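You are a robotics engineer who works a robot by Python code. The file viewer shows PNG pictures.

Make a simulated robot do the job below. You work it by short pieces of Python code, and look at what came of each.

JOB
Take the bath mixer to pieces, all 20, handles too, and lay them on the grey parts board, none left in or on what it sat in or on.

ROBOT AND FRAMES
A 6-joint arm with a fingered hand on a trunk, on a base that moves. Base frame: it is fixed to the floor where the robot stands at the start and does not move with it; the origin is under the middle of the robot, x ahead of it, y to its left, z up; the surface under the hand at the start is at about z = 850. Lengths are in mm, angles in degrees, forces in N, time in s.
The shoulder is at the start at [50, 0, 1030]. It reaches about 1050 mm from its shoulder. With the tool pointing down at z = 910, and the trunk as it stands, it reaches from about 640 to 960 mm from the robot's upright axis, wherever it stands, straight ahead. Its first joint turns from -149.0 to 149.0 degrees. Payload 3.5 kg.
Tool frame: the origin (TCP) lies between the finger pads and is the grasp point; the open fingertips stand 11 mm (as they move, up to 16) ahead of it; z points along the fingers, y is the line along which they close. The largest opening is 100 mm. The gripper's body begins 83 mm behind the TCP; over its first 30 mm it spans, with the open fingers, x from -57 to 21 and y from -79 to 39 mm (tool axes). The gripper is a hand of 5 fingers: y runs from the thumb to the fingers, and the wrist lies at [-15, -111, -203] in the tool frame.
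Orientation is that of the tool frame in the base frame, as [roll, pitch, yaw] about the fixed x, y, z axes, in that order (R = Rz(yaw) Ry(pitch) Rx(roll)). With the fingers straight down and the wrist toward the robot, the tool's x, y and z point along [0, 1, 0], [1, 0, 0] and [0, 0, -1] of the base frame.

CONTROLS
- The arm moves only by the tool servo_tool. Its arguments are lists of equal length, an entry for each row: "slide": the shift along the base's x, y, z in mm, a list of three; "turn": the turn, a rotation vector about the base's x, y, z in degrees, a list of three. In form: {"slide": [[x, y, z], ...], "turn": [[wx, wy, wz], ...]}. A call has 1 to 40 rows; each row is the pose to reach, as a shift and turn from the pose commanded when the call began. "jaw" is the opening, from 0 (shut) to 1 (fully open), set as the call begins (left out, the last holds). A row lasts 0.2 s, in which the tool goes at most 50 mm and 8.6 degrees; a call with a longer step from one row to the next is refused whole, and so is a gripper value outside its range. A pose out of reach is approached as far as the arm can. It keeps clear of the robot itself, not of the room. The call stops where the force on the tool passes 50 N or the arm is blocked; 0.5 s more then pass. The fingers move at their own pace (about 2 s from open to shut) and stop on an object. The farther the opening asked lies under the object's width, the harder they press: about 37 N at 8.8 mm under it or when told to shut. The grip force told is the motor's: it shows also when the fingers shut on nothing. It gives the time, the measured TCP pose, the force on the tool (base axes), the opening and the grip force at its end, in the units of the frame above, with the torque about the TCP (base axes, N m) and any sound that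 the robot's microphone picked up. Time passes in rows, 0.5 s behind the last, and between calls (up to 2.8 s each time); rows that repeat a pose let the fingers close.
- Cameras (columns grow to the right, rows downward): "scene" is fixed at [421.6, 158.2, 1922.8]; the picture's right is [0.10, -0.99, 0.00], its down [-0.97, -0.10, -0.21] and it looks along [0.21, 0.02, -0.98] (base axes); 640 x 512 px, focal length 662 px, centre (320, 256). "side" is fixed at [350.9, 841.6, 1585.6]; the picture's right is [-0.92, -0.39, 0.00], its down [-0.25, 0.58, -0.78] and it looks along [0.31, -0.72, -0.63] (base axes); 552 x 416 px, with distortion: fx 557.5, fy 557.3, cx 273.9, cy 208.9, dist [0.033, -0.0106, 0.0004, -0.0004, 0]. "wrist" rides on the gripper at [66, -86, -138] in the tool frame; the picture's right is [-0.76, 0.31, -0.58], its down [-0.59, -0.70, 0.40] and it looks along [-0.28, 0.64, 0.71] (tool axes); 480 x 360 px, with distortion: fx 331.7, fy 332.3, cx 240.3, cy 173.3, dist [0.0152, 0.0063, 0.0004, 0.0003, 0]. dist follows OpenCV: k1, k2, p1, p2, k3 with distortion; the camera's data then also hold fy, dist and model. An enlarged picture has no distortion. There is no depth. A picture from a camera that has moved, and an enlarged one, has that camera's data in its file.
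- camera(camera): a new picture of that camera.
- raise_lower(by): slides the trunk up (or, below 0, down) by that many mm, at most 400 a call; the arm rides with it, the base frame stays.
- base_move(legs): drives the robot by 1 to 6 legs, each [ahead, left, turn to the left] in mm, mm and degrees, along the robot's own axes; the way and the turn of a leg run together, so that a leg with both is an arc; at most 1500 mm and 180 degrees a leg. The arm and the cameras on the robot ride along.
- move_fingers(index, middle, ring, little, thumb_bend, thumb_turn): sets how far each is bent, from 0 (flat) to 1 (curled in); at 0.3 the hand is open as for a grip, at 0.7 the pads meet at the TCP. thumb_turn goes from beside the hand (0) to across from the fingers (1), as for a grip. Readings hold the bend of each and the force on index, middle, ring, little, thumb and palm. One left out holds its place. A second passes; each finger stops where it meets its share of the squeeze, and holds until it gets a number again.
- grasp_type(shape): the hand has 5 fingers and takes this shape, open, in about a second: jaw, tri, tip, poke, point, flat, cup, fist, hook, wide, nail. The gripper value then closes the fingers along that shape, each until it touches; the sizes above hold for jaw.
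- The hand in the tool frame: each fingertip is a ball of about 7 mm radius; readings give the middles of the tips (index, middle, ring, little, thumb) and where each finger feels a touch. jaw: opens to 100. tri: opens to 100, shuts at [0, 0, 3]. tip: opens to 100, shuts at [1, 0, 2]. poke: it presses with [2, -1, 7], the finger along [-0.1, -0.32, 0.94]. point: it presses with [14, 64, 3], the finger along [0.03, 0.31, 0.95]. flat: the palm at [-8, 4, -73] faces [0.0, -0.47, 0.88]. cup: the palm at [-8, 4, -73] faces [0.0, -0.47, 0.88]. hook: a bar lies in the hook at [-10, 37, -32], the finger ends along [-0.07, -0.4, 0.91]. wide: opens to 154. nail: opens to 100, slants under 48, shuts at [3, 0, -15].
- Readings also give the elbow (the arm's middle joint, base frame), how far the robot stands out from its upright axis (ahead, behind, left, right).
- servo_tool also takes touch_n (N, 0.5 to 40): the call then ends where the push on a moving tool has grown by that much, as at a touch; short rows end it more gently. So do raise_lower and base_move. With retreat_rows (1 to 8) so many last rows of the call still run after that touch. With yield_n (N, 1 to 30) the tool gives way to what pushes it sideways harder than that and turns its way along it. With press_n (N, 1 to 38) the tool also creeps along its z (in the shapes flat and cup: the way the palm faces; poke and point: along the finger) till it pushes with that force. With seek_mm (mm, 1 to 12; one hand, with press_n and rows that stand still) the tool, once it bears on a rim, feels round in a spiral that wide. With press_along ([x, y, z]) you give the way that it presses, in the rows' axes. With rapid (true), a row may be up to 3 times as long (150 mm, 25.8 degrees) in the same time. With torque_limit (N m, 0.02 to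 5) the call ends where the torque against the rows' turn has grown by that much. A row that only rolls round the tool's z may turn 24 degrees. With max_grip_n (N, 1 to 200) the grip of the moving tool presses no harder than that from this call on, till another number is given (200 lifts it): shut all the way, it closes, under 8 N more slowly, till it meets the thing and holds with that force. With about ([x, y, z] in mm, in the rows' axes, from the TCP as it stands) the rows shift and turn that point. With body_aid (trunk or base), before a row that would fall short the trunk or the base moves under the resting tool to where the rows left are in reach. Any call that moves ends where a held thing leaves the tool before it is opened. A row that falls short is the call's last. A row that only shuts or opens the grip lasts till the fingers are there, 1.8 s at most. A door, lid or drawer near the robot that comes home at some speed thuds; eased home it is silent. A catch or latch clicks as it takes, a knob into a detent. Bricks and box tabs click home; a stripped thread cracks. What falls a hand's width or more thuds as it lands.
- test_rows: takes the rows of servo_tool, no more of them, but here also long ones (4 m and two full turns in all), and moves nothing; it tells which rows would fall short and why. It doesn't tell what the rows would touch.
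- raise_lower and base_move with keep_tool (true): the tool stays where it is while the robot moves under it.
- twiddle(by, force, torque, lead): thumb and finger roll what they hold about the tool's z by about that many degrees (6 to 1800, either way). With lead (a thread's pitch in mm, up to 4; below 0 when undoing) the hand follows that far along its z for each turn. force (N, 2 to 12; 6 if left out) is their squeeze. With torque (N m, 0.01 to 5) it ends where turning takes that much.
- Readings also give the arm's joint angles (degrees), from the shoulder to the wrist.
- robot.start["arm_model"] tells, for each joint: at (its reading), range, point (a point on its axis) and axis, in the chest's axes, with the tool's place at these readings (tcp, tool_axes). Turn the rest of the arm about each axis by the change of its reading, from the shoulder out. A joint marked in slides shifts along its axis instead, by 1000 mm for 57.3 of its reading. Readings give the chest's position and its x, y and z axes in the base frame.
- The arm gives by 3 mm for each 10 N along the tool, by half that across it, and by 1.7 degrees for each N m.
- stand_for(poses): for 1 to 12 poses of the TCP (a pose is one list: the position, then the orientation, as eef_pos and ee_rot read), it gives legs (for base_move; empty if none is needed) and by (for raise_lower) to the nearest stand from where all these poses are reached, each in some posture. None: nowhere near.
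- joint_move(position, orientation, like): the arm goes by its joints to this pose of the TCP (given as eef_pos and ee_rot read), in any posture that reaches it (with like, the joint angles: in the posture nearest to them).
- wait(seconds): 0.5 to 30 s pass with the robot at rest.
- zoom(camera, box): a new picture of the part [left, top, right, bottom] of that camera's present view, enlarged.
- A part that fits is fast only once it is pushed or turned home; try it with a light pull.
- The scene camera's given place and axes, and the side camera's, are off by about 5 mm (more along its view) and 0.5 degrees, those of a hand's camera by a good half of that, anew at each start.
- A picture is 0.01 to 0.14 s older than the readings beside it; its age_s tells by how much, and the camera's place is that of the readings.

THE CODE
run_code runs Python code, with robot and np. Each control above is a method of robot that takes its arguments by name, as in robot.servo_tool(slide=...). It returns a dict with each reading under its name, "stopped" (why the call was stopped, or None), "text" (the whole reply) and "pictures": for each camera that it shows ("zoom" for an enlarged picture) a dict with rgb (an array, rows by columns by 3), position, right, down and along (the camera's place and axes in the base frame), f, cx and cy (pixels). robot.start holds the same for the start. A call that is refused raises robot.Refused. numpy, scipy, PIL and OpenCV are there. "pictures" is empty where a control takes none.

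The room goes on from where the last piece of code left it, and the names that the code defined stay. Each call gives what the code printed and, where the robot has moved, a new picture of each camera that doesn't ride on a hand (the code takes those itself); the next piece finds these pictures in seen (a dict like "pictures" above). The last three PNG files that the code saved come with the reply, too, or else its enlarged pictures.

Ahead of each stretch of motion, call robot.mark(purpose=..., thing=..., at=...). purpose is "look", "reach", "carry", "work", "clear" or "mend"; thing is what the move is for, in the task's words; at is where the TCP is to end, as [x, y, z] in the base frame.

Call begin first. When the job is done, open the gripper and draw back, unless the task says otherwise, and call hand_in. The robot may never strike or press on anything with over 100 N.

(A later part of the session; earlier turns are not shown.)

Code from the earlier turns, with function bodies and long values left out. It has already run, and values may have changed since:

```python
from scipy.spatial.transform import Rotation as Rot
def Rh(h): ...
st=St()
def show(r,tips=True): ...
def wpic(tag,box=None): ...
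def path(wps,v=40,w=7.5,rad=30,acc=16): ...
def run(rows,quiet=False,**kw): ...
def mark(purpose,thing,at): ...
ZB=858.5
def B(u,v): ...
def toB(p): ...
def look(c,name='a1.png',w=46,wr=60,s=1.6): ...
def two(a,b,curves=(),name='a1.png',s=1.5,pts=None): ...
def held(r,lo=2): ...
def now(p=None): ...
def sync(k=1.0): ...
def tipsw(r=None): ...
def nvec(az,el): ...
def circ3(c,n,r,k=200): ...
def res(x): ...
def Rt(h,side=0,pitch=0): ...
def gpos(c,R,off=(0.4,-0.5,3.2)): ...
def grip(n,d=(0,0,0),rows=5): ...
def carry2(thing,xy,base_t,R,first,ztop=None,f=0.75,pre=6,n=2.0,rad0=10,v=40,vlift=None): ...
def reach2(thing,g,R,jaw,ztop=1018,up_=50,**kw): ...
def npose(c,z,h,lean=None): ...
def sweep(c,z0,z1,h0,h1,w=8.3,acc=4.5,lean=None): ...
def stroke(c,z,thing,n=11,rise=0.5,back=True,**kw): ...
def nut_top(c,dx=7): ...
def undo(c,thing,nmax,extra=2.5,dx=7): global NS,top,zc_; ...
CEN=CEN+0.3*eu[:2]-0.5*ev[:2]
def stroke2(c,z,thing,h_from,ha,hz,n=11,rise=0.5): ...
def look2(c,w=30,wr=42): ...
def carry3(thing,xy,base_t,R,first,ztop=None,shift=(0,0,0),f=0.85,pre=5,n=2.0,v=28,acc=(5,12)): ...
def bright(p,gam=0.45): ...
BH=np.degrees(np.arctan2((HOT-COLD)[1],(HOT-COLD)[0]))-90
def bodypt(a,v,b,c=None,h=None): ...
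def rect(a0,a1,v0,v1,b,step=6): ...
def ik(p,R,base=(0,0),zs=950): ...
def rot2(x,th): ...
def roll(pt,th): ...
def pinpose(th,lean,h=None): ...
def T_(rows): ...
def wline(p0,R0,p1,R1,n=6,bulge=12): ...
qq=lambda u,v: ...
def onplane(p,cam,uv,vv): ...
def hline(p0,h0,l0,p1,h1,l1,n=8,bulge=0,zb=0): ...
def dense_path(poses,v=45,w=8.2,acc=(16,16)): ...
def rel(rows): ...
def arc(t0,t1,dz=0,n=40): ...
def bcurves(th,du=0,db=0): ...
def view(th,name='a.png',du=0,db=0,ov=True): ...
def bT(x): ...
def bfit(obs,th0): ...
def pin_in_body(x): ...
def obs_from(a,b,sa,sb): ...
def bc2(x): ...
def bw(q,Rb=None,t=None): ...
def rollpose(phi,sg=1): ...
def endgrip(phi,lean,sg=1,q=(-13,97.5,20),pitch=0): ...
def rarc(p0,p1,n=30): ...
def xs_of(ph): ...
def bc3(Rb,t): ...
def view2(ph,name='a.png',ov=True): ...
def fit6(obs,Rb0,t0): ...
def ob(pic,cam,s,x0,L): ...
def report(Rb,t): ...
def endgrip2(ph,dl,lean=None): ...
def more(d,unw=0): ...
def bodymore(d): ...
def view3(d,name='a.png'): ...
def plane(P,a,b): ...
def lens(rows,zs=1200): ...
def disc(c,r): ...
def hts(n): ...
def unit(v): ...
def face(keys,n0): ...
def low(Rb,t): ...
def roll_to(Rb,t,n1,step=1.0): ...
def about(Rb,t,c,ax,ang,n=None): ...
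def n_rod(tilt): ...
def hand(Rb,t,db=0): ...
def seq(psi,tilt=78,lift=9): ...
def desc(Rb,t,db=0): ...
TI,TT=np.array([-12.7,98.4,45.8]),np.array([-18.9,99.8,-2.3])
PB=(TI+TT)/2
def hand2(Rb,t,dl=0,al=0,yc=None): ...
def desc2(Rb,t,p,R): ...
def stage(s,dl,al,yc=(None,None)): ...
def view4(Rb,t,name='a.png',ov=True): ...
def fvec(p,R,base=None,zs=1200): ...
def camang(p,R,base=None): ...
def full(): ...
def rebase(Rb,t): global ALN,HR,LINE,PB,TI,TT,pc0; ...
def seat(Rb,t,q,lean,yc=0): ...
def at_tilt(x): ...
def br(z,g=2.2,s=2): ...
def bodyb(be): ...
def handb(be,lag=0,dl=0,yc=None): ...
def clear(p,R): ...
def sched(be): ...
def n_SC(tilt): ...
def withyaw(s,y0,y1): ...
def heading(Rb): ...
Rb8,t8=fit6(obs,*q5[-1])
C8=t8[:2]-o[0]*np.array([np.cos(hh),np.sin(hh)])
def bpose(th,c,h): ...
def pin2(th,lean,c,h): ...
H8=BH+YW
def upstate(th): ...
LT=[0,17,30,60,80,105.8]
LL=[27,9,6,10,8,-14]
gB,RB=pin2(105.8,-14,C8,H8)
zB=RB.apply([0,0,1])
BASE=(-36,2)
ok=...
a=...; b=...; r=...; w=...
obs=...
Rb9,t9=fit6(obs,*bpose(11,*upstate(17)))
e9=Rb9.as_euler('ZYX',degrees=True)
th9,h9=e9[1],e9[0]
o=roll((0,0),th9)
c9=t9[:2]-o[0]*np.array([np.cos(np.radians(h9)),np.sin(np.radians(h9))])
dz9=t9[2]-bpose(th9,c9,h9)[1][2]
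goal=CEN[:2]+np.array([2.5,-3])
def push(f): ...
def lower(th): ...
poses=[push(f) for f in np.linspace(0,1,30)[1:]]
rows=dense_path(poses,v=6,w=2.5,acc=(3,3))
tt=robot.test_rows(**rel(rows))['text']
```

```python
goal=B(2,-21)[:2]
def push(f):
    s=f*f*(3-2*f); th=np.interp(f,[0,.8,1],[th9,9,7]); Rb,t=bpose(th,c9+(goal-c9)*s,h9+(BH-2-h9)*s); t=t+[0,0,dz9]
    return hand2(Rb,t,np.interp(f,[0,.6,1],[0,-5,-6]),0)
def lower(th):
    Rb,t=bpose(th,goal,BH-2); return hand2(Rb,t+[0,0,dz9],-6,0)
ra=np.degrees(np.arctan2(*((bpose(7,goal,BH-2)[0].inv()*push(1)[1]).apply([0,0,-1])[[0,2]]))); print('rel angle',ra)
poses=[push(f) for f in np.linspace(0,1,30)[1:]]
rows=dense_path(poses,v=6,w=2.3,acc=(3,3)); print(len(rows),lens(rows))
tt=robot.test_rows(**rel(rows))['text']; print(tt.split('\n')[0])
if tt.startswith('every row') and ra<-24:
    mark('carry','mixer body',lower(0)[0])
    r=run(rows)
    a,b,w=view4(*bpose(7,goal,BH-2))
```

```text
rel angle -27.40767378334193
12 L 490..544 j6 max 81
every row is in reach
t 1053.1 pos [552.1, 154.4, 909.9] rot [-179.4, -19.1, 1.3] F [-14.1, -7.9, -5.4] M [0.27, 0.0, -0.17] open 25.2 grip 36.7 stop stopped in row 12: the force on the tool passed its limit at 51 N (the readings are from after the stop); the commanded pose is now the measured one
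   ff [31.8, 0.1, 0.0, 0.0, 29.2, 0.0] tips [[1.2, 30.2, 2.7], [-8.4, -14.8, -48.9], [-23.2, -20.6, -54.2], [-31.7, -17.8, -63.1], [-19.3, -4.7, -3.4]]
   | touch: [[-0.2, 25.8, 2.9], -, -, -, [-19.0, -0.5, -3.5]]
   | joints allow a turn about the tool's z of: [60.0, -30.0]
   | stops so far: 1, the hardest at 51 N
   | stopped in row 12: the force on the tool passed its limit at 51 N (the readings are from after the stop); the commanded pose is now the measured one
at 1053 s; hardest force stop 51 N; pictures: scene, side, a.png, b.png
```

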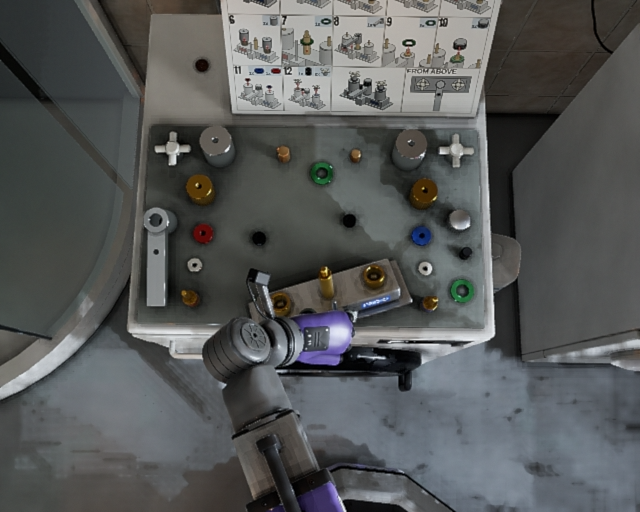

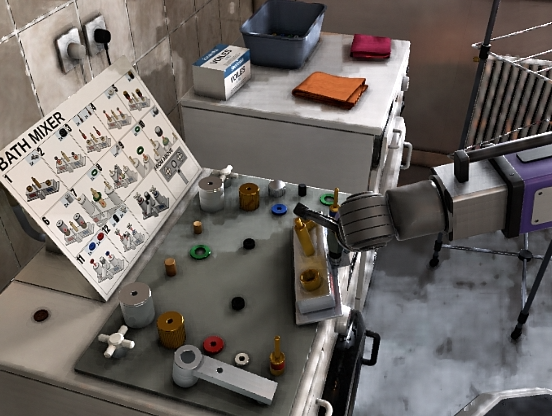

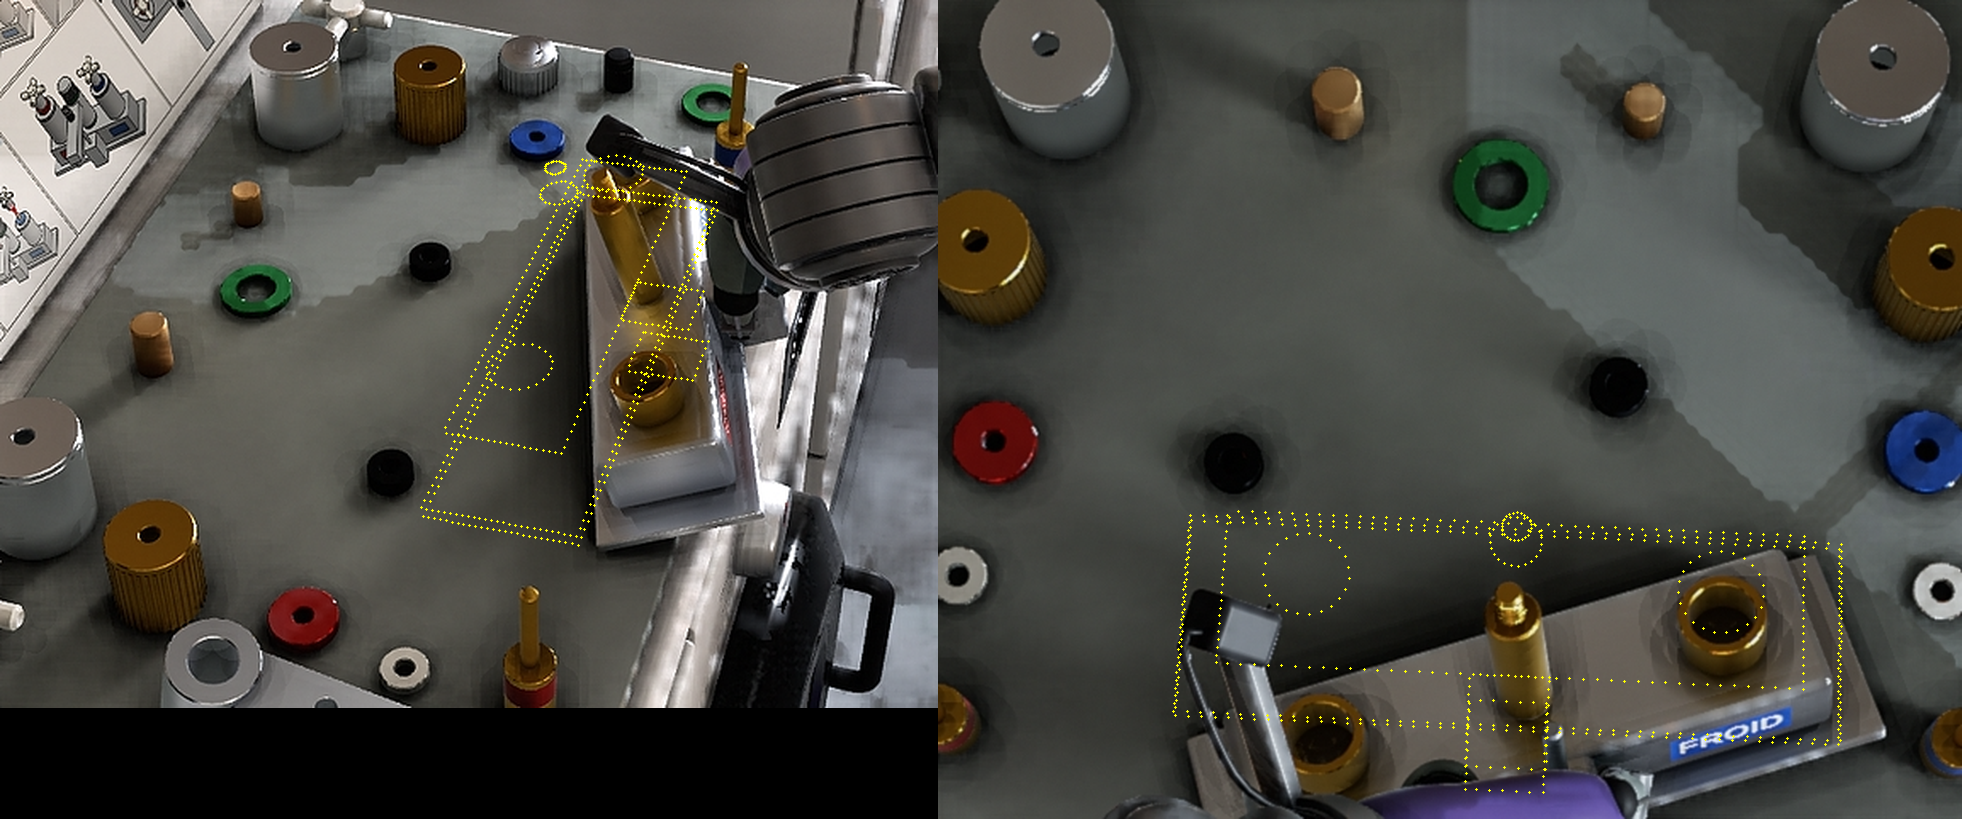

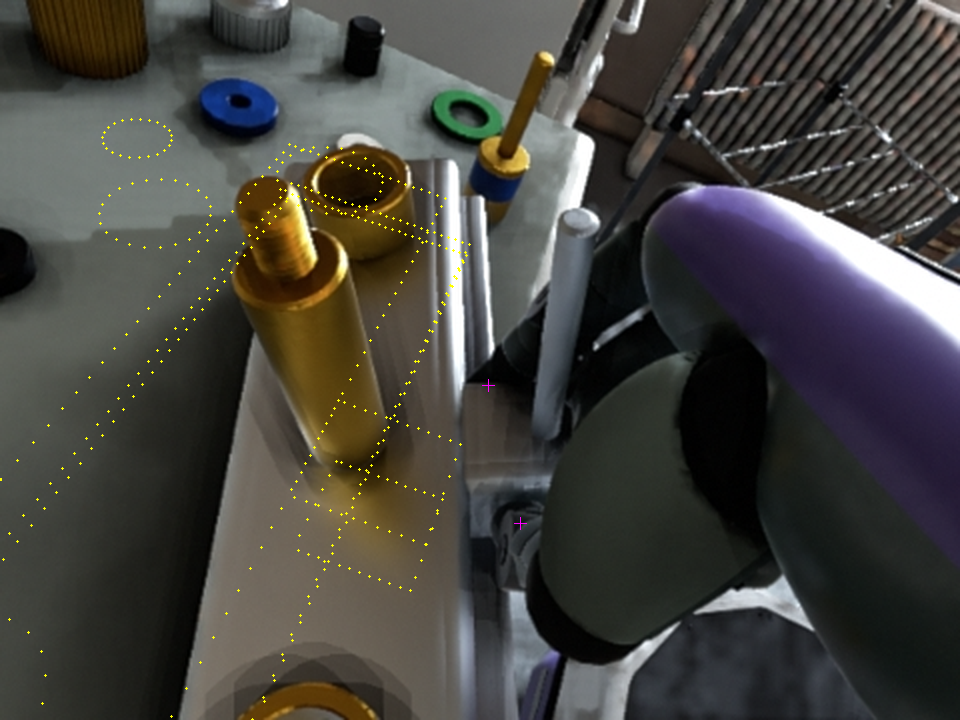

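```python
obs=ob(b,'sc',1.6,938,[((0,0,120),(1508,595)),((0,-75,59),(1721,617)),((0,75,59),(1322,734)),((-39,-125,4),(1884,735)),((39,125,4),(1189,740))])+ob(a,'sd',1.7,0,[((0,75,59),(644,375)),((0,0,120),(603,177)),((39,125,4),(599,543)),((-39,125,4),(759,513))])+ob(w,'w',2,0,[((0,0,120),(266,199)),((-50,0,112),(579,222)),((0,-75,59),(357,178))])
Rb10,t10=fit6(obs,Rb9,t9); e10=Rb10.as_euler('ZYX',degrees=True); print(e10); rebase(Rb10,t10); print(TI,TT)
th10,h10=e10[1],e10[0]; o=roll((0,0),th10); c10=t10[:2]-o[0]*np.array([np.cos(np.radians(h10)),np.sin(np.radians(h10))]); print(toB(c10),t10[2]-bpose(th10,c10,h10)[1][2])
print(st.p,now()[0],st.last['eef_pos'])
for th,ln in [(th10,8),(10,13),(5,17),(0,22),(0,19)]:
    Rb,t=bpose(th,c10,h10); R=Rt(h10-90,ln); p=Rb.apply(PB*[1,0,1])+t-R.apply([0.3,2,3]); print(th,ln,p,np.round(ik(p,R,BASE,1200)))
z=wpic('z',[190,150,350,310]); br(z,1.8,2).save('a.png')
```

```text
[ 0.3 -1.   0.6 -1.1 -0.8 -1.1  0.7 -0.3 -0.5  0.5 -0.6  0.5 -1.1 -0.3 -0.   4.1  1.8  2.2  1.4 -1.3  0.   0.2  1.3  0.3]
[22.77 17.69 -0.12]
PB [-39.09  -0.02  27.11] pc0 [-9.04 13.27 -1.06] align [-12.51  -0.32  26.15] -z in body [-0.58  0.11  0.81]
[-35.73 -20.16  28.47] [-42.45  20.12  25.75]
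[-42.86 -30.44] 0.14555454077890317
[552.1 154.4 909.9] [551.89 153.87 910.54] [552.1, 154.4, 909.9]
17.68948251772426 8 [542.14 142.46 910.6 ] [503. -10.  77.  25.]
10 13 [536.38 140.04 901.37] [483. -12.  71.  25.]
5 17 [533.23 138.72 894.96] [469. -14.  67.  25.]
0 22 [530.56 137.6  888.28] [454. -17.  62.  25.]
0 19 [530.69 137.65 888.35] [462. -16.  64.  25.]
at 1053 s; pictures: a.png
```

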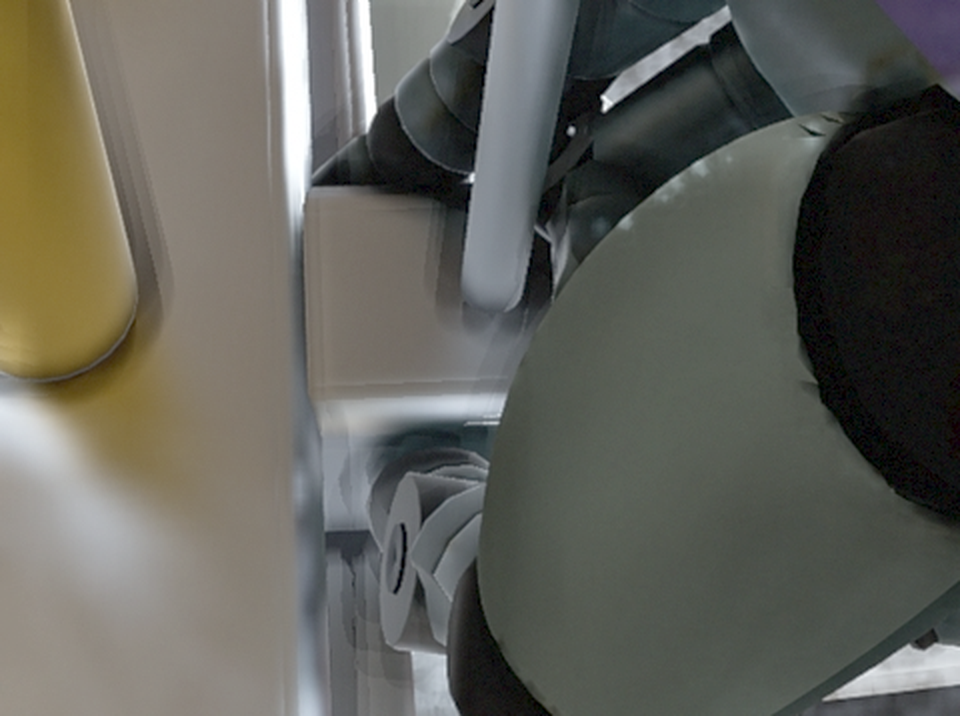

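```python
def down(th,ln,yc=6,dz=2.0):
    Rb,t=bpose(th,c10,h10); R=Rt(h10-90-8,ln); return Rb.apply(PB)+t+[0,0,dz]-R.apply([0.3,yc,3]),R
p,R=down(15,14); print(p,st.p,ik(p,R,BASE,1200))
rows=path([(p,R)],v=5,w=3,acc=3); T_(rows)
mark('mend','mixer body',down(0,29)[0])
r=run(rows)
if not r['stopped'] and held(r,15):
    r=robot.base_move(legs=[[-45,0,0]],keep_tool=True); st.last=r; show(r); BASE=(-83,0)
    if not r['stopped'] and held(r,15):
        poses=[down(th,29-th) for th in np.linspace(15,0,16)[1:]]+[down(0,29,6,dz) for dz in (1,0,-1)]
        rows=dense_path(poses,v=4,w=2.5,acc=(2.5,1)); print(len(rows),lens(rows))
        tt=robot.test_rows(**rel(rows))['text']; print(tt.split('\n')[0])
        if tt.startswith('every row'): r=run(rows)
a,b,w=view4(*bpose(0,c10,h10))
```

```text
[539.   145.55 909.4 ] [552.1 154.4 909.9] (np.float64(498.4952955141275), np.float64(-11.251298047481878), np.float64(77.07274285587138), np.float64(25.811798387529326))
every row is in reach
t 1055.0 pos [540.4, 149.1, 903.2] rot [-179.9, -14.1, 14.9] F [-4.9, 5.8, -13.2] M [0.22, -0.12, -0.25] open 25.3 grip 36.1 stop None
   ff [25.6, 0.6, 0.1, 0.1, 32.3, 0.1] tips [[1.4, 27.5, 3.0], [-8.4, -14.8, -48.9], [-23.2, -20.6, -54.2], [-31.7, -17.8, -63.1], [-11.2, -11.7, 0.1]]
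   | touch: [[1.0, 24.7, 3.4], [-2.6, 9.9, -34.6], -, -, [-12.6, -5.8, 0.1]]
   | joints allow a turn about the tool's z of: [70.0, -10.0]
   | stops so far: 1, the hardest at 51 N
t 1056.4 pos [540.3, 148.9, 903.0] rot [179.9, -14.3, 14.5] F [-3.4, 4.5, -14.7] M [0.24, -0.12, -0.5] open 25.2 grip 35.5 stop None
   ff [26.2, 1.4, 0.0, 0.0, 30.5, 0.0] tips [[1.8, 27.8, 4.1], [-8.4, -14.8, -48.9], [-23.2, -20.6, -54.2], [-31.7, -17.8, -63.1], [-12.7, -10.2, 0.6]]
   | touch: [[1.7, 24.6, 4.1], [-2.3, 9.8, -34.4], -, -, [-13.4, -6.6, 0.6]]
   | stops so far: 1, the hardest at 51 N
10 L 495..538 j6 max 76
every row is in reach
t 1058.6 pos [530.6, 146.6, 887.9] rot [-179.6, -29.2, 13.8] F [3.9, 7.4, 15.1] M [0.07, 0.2, -0.14] open 26.7 grip 35.7 stop None
   ff [32.0, 0.0, 0.0, 0.0, 36.3, 0.1] tips [[3.4, 28.7, 4.6], [-8.4, -14.8, -48.9], [-23.2, -20.6, -54.2], [-31.7, -17.8, -63.1], [-10.6, -9.2, -0.4]]
   | touch: [[4.1, 25.0, 2.6], -, -, -, [-9.8, -4.5, -0.3]]
   | joints allow a turn about the tool's z of: [70.0, -10.0]
   | stops so far: 1, the hardest at 51 N
at 1059 s; pictures: scene, side, a.png, b.png
```

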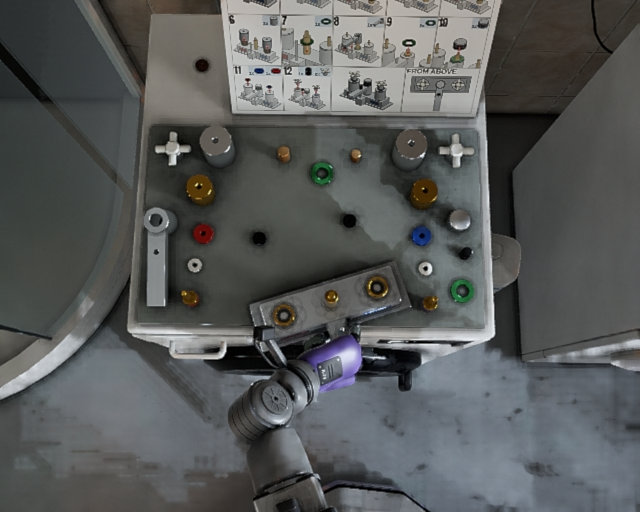

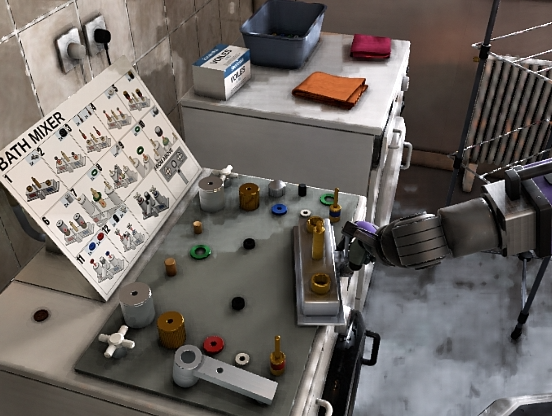

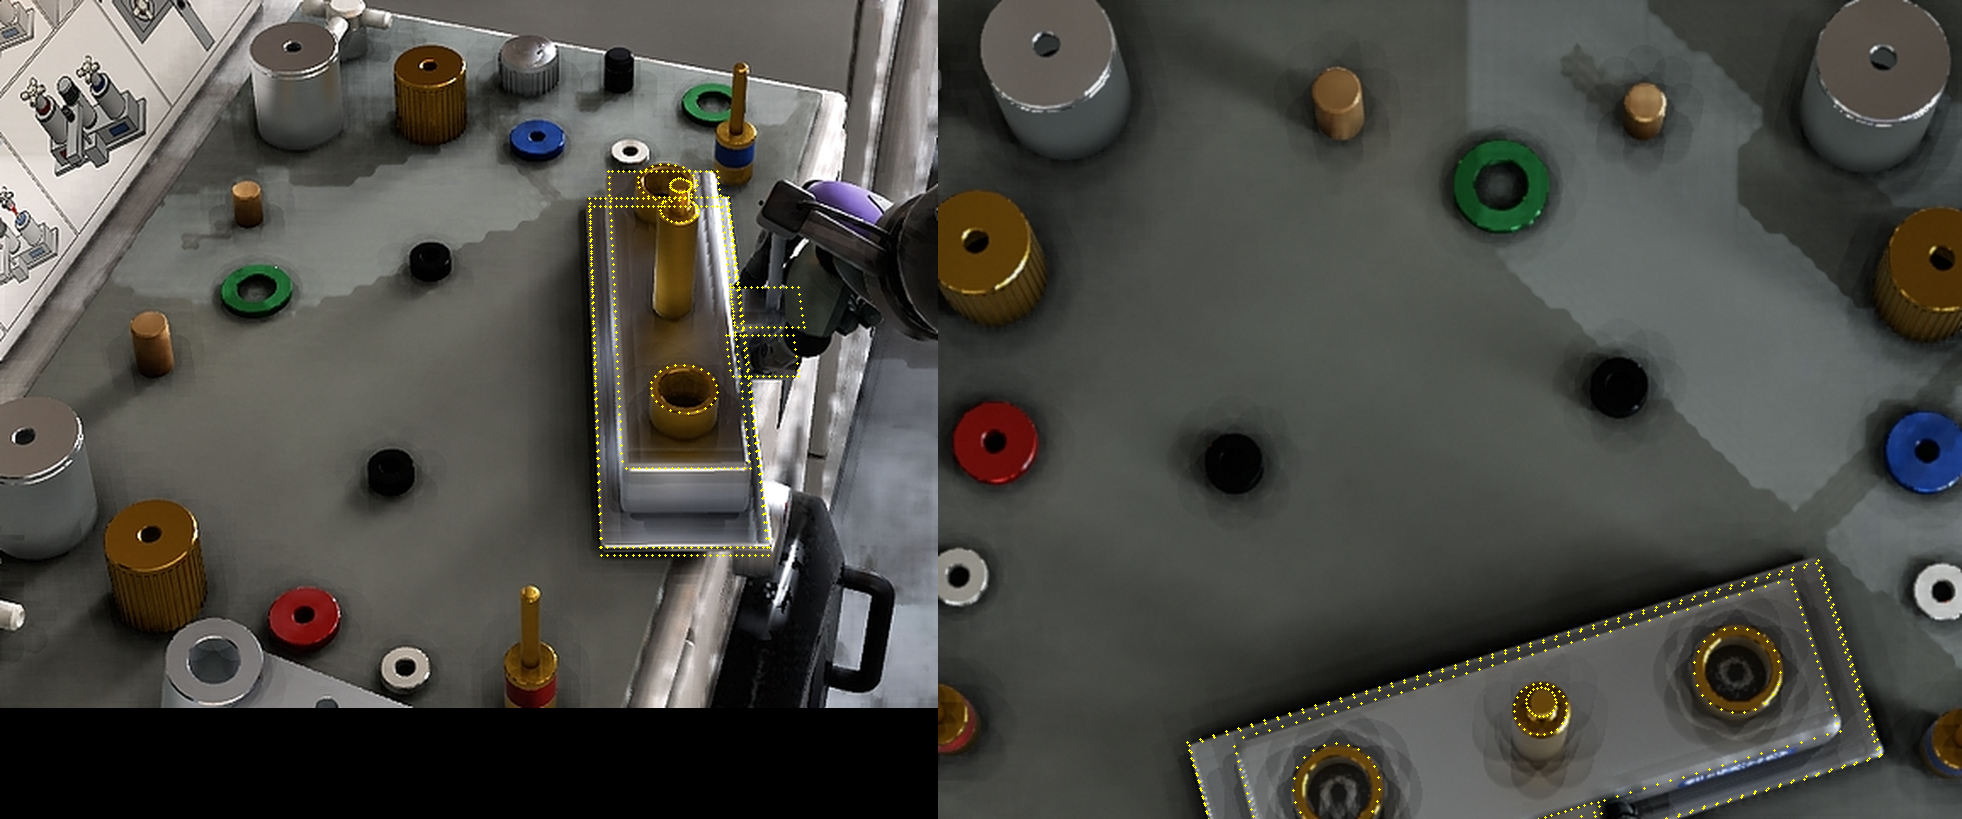

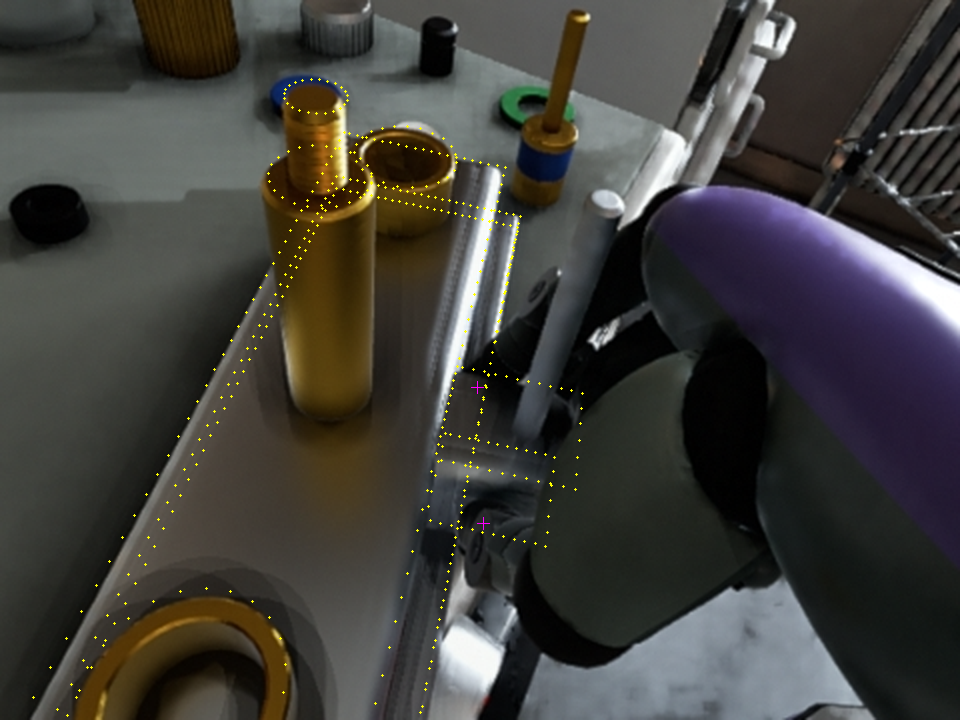

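```python
RbU,tU=bpose(0,c10,h10)
def ugrip(Rb,t,q=(0,95,26),lean=35):
    R=Rb*Rh(0)*Rot.from_euler('y',-lean,degrees=True); return Rb.apply(q)+t-R.apply([0.3,0,3]),R
gU,RU=ugrip(RbU,tU); zU=RU.apply([0,0,1]); print(zU,RU.as_euler('xyz',degrees=True))
pa=RbU.apply([-51,0,46])+tU; pb=RbU.apply([-48,0,138])+tU
Rmid=Rt(h10-90,20)
# let go
rel_p=st.p+np.array([0.8,2.5,4.5])
rowsA=[(rel_p,st.R)]*3
p_save,R_save=st.p.copy(),st.R
st.p=rel_p.copy()
pc=RbU.apply([-30,70,130])+tU; Rc=Rot.from_rotvec((RU*Rmid.inv()).as_rotvec()*0.55)*Rmid
rowsB=path([(pa,Rt(h10-90-4,29)),(pb,Rmid),(pc,Rc),(gU-zU*75,RU),(gU-zU*30,RU)],v=36,w=7.5,rad=[8,14,30,25])
st.p=p_save
rows=rowsA+rowsB; print(len(rows),lens(rows))
def gap(p,R,hw):
    out=[]
    for s_ in (1,-1):
        q=RbU.inv().apply(p+R.apply([0,s_*hw,3])-tU)
        for c,r_,h in [((-50,0),3.5,112),((0,0),9,120),((0,75),15.5,59)]: out.append(np.hypot(max(np.linalg.norm(q[:2]-c)-r_,0),max(q[2]-h,0))-7)
    return round(min(out))
print([gap(p,R,47) for p,R in rowsB])
tt=robot.test_rows(**rel(rows))['text']; print(tt.split('\n')[0])
```

```text
[ 0.22 -0.53 -0.82] [180.    35.   112.77]
23 L 471..521 j6 max 72
[22, 32, 37, 39, 36, 32, 22, 15, 12, 13, 20, 31, 45, 55, 50, 49, 53, 53, 41, 37]
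would fall short: row 5, 6 (row 5: joint 3 at its end (1 is at the shoulder); short by 8.0 mm and 1.0 degrees; another posture of the arm reaches the last pose; with body_aid the robot looks for a place from which the rows are in reach)
at 1059 s; pictures: scene, side
```

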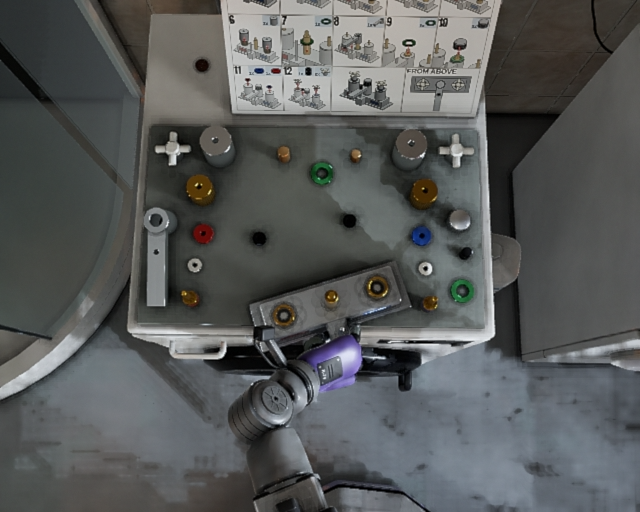

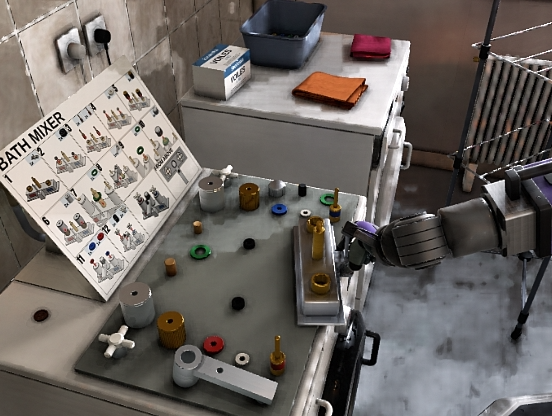

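```python
pa=RbU.apply([-47,0,46])+tU
st.p=rel_p.copy()
rowsB=path([(pa,Rt(h10-90-9,26)),(pb,Rt(h10-90-3,18)),(pc,Rc),(gU-zU*75,RU),(gU-zU*30,RU)],v=36,w=7.5,rad=[8,14,30,25])
st.p=p_save
rows=rowsA+rowsB; print(len(rows),lens(rows),[gap(p,R,47) for p,R in rowsB])
tt=robot.test_rows(**rel(rows))['text']; print(tt.split('\n')[0])
if tt.startswith('every row'):
    mark('clear','mixer body',pb)
    r=run(rowsA,jaw=0.78)
    if not r['stopped']:
        mark('reach','mixer body',gU)
        r=run(rowsB)
        a,b=look(RbU.apply([0,95,26])+tU,w=55,wr=100); two(a,b,bc3(RbU,tU),'a.png'); print(now()[0],st.p)
```

```text
23 L 486..521 j6 max 76 [20, 26, 36, 40, 36, 31, 23, 15, 12, 13, 19, 30, 44, 55, 50, 49, 53, 54, 41, 37]
every row is in reach
t 1059.7 pos [531.0, 146.9, 887.3] rot [-179.9, -29.1, 14.3] F [0.3, -0.8, 0.3] M [-0.01, 0.05, 0.02] open 41.5 grip 0.0 stop None
   ff [0.1, 0.0, 0.0, 0.0, 0.0, 0.1] tips [[2.8, 38.3, 4.2], [-7.9, -15.4, -44.8], [-22.9, -19.9, -51.1], [-32.8, -16.6, -60.8], [-8.1, -19.9, 0.5]]
   | mean force: [0.14, 0.01, 1.65]
   | joints allow a turn about the tool's z of: [70.0, -10.0]
   | stops so far: 1, the hardest at 51 N
t 1064.4 pos [528.4, 259.6, 905.0] rot [179.8, 34.7, 112.4] F [0.3, 0.9, -0.1] M [0.03, -0.02, 0.01] open 65.2 grip 0.1 stop None
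   ff [0.0, 0.0, 0.0, 0.0, 0.0, 0.0] tips [[0.3, 45.8, 2.3], [-8.1, -12.1, -32.5], [-24.1, -17.0, -41.1], [-33.3, -15.8, -48.0], [0.1, -46.8, 2.5]]
   | joints allow a turn about the tool's z of: [110.0, -150.0]
   | stops so far: 1, the hardest at 51 N
[527.42 259.86 905.04] [524.68 256.25 911.7 ]
at 1069 s; pictures: scene, side, a.png
```

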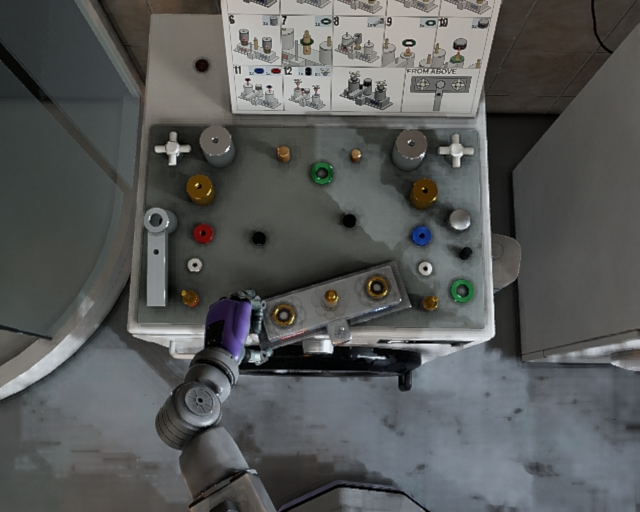

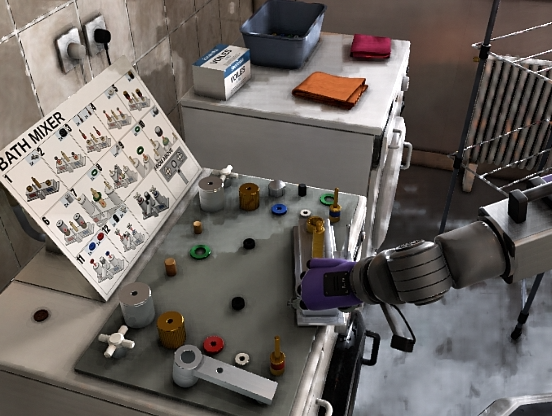

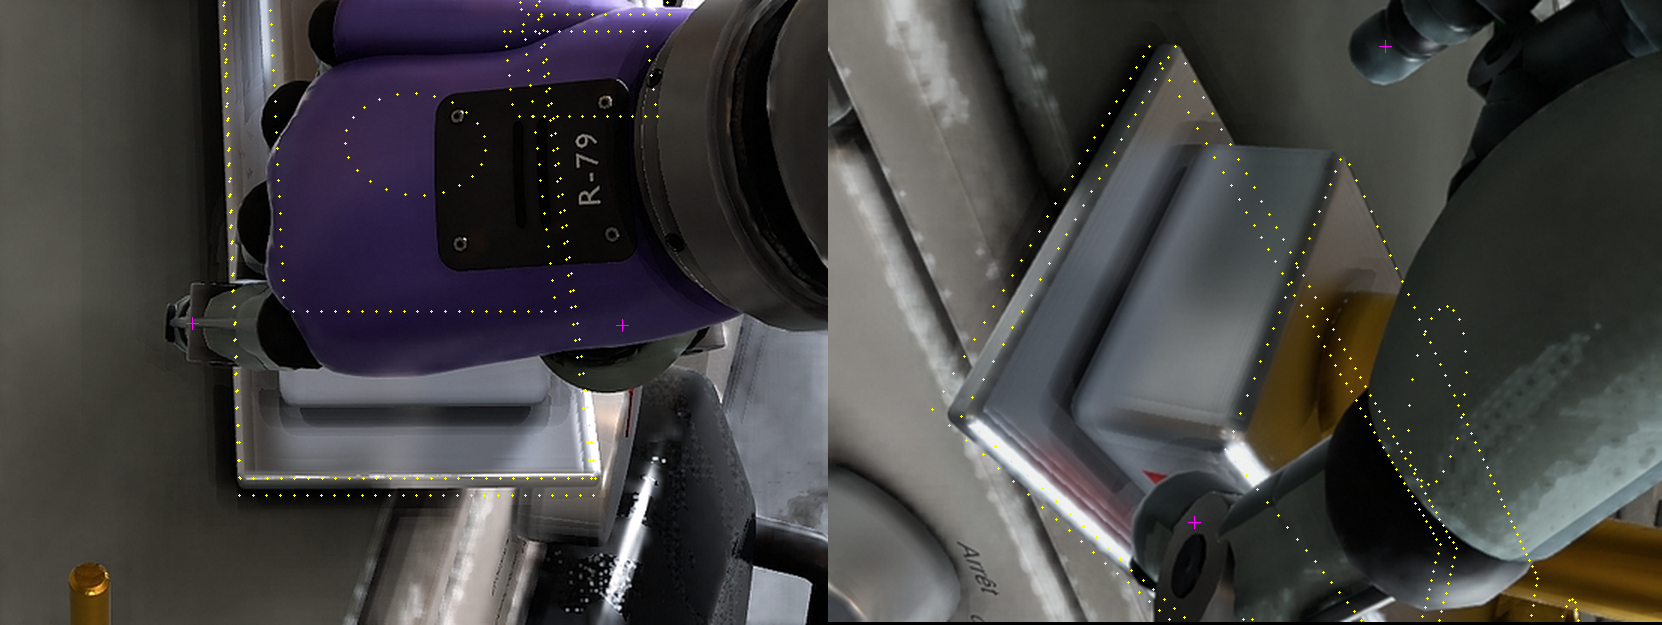

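```python
sync()
r=run(path([(gU,RU)],v=12,acc=7),quiet=True); show(r)
ok=not r['stopped'] and np.linalg.norm(r['contact_force'])<4
if ok:
    r=grip(40); ok=held(r,20); print(now()[0],st.p)
PV=RbU.apply([0,-125,2])+tU
def swing(lift,yaw):
    Q=Rot.from_euler('z',yaw,degrees=True)*Rot.from_rotvec(RbU.apply([1,0,0])*lift,degrees=True); return Q*RbU,PV+Q.apply(tU-PV)
if ok:
    mark('carry','mixer body',ugrip(*swing(0,BH-h10))[0])
    rows=dense_path([ugrip(*swing(l_,0)) for l_ in np.linspace(0,3.6,10)[1:]],v=4,acc=(2.5,2.5))
    r=run(rows)
    a,b=look(RbU.apply([0,95,26])+tU,w=55,wr=100); two(a,b,bc3(*swing(0,0)),'a.png')
```

```text
t 1072.9 pos [530.3, 240.2, 888.7] rot [179.8, 34.6, 112.4] F [-0.1, 0.8, 0.1] M [0.0, 0.01, 0.02] open 65.2 grip 0.0 stop None
   ff [0.0, 0.0, 0.0, 0.1, 0.0, 0.1] tips [[0.3, 45.8, 2.3], [-8.1, -12.1, -32.5], [-24.1, -17.0, -41.1], [-33.3, -15.8, -48.0], [0.1, -46.8, 2.5]]
   | joints allow a turn about the tool's z of: [120.0, -150.0]
   | stops so far: 1, the hardest at 51 N
t 1076.0 pos [530.0, 240.8, 889.0] rot [-179.4, 34.7, 112.2] F [1.4, 1.1, 2.6] M [-0.17, 0.5, -0.39] open 45.8 grip 37.2 stop None
   ff [36.0, 0.0, 0.1, 0.1, 33.9, 0.0] tips [[1.0, 36.7, 3.1], [-8.1, -16.7, -43.5], [-23.2, -18.5, -50.2], [-31.5, -17.1, -60.2], [0.1, -32.8, 3.3]]
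   | mean force: [2.17, 1.45, 0.97]
   | touch: [[2.2, 31.1, -13.4], -, -, -, [0.5, -28.9, 3.1]]
   | joints allow a turn about the tool's z of: [120.0, -150.0]
   | stops so far: 1, the hardest at 51 N
[530.51 240.59 888.16] [531.34 240.38 887.13]
t 1077.3 pos [531.1, 237.4, 895.3] rot [-179.1, 31.3, 112.6] F [-1.1, 1.9, -16.7] M [-0.33, 0.39, -0.26] open 44.2 grip 37.0 stop None
   ff [31.6, 0.0, 0.0, 0.1, 32.7, 0.0] tips [[3.9, 35.5, 4.7], [-8.1, -14.9, -49.3], [-22.8, -20.7, -54.4], [-31.8, -16.7, -63.0], [2.7, -33.5, 3.3]]
   | touch: [[5.0, 30.4, -13.5], -, -, -, [3.1, -28.3, 3.0]]
   | joints allow a turn about the tool's z of: [120.0, -150.0]
   | stops so far: 1, the hardest at 51 N
at 1077 s; pictures: scene, side, a.png
```

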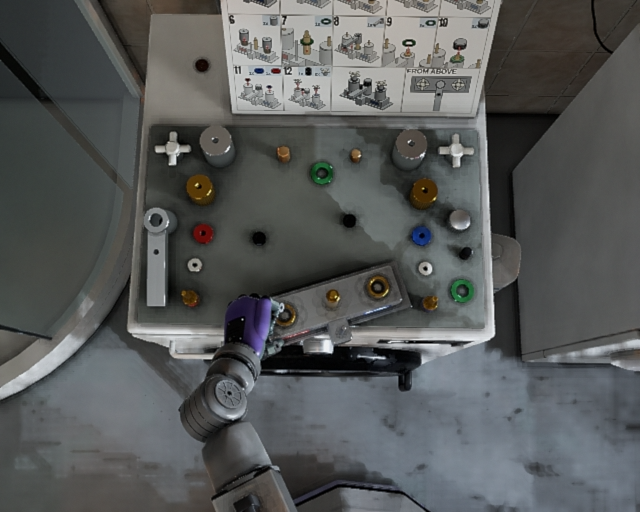

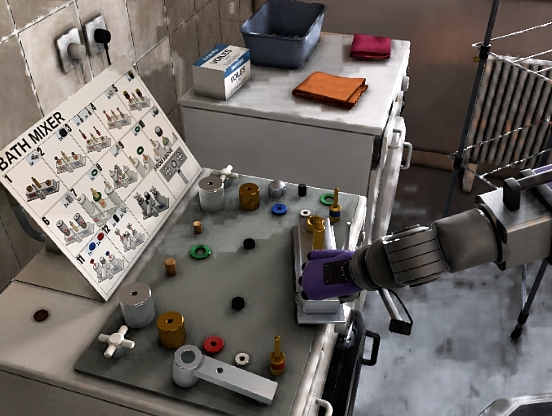

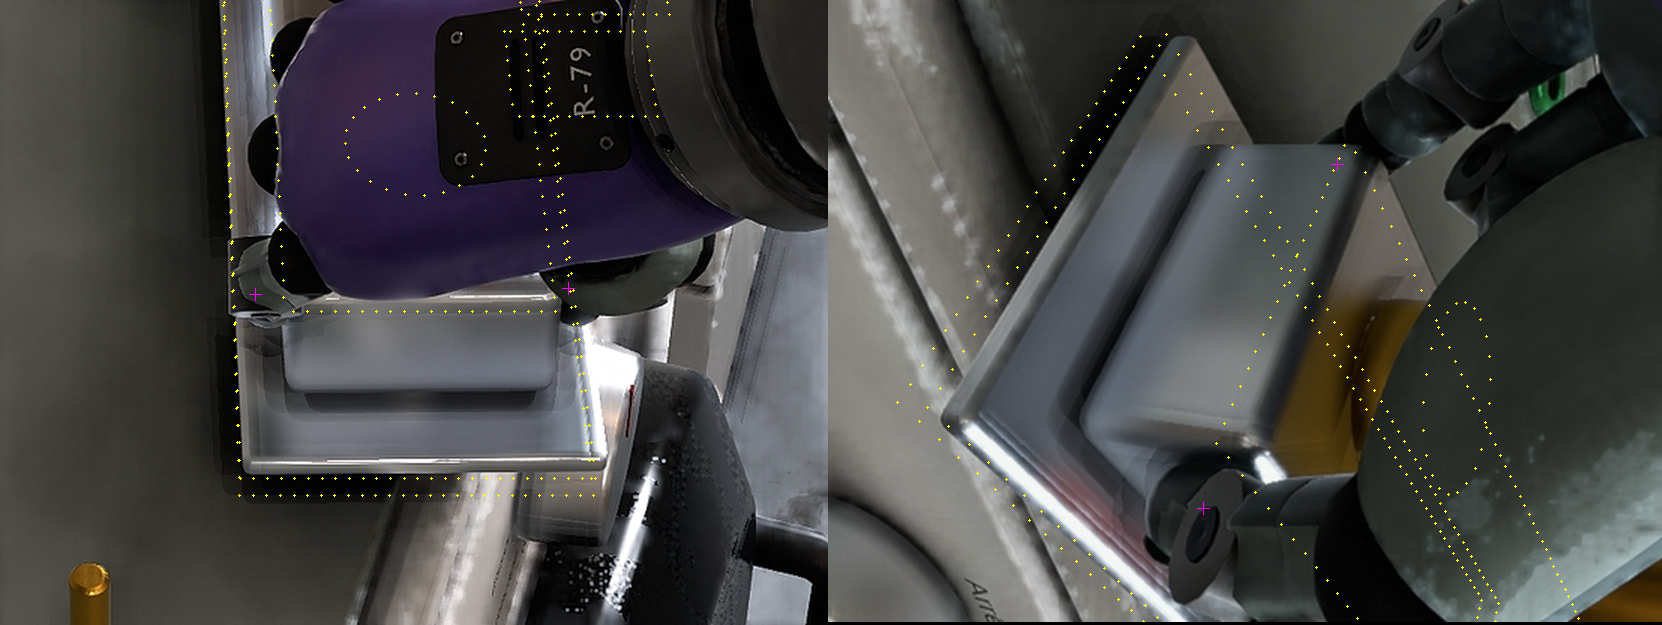

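```python
YS=BH-h10-1.5
rows=dense_path([ugrip(*swing(3.6,y_)) for y_ in np.linspace(0,YS,20)[1:]],v=5,w=2,acc=(2.5,2.5)); print(len(rows),lens(rows))
tt=robot.test_rows(**rel(rows))['text']; print(tt.split('\n')[0])
if tt.startswith('every row'):
    r=run(rows,touch_n=15)
    a,b,w=view4(*swing(1.2,BH-h10))
```

```text
16 L 519..621 j6 max 62
every row is in reach
t 1080.9 pos [599.1, 251.8, 900.8] rot [-179.4, 31.6, 93.9] F [-1.4, -8.0, -19.5] M [-0.14, 0.29, -0.26] open 42.6 grip 36.9 stop None
   ff [29.3, 0.0, 0.0, 0.1, 32.7, 0.1] tips [[4.4, 34.1, 4.3], [-8.1, -14.9, -49.3], [-22.8, -20.7, -54.4], [-31.8, -16.7, -63.0], [1.4, -34.4, 4.6]]
   | touch: [[4.7, 29.5, -12.3], -, -, -, [2.3, -28.5, 2.4]]
   | joints allow a turn about the tool's z of: [90.0, -100.0]
   | stops so far: 1, the hardest at 51 N
at 1081 s; pictures: scene, side, a.png, b.png
```

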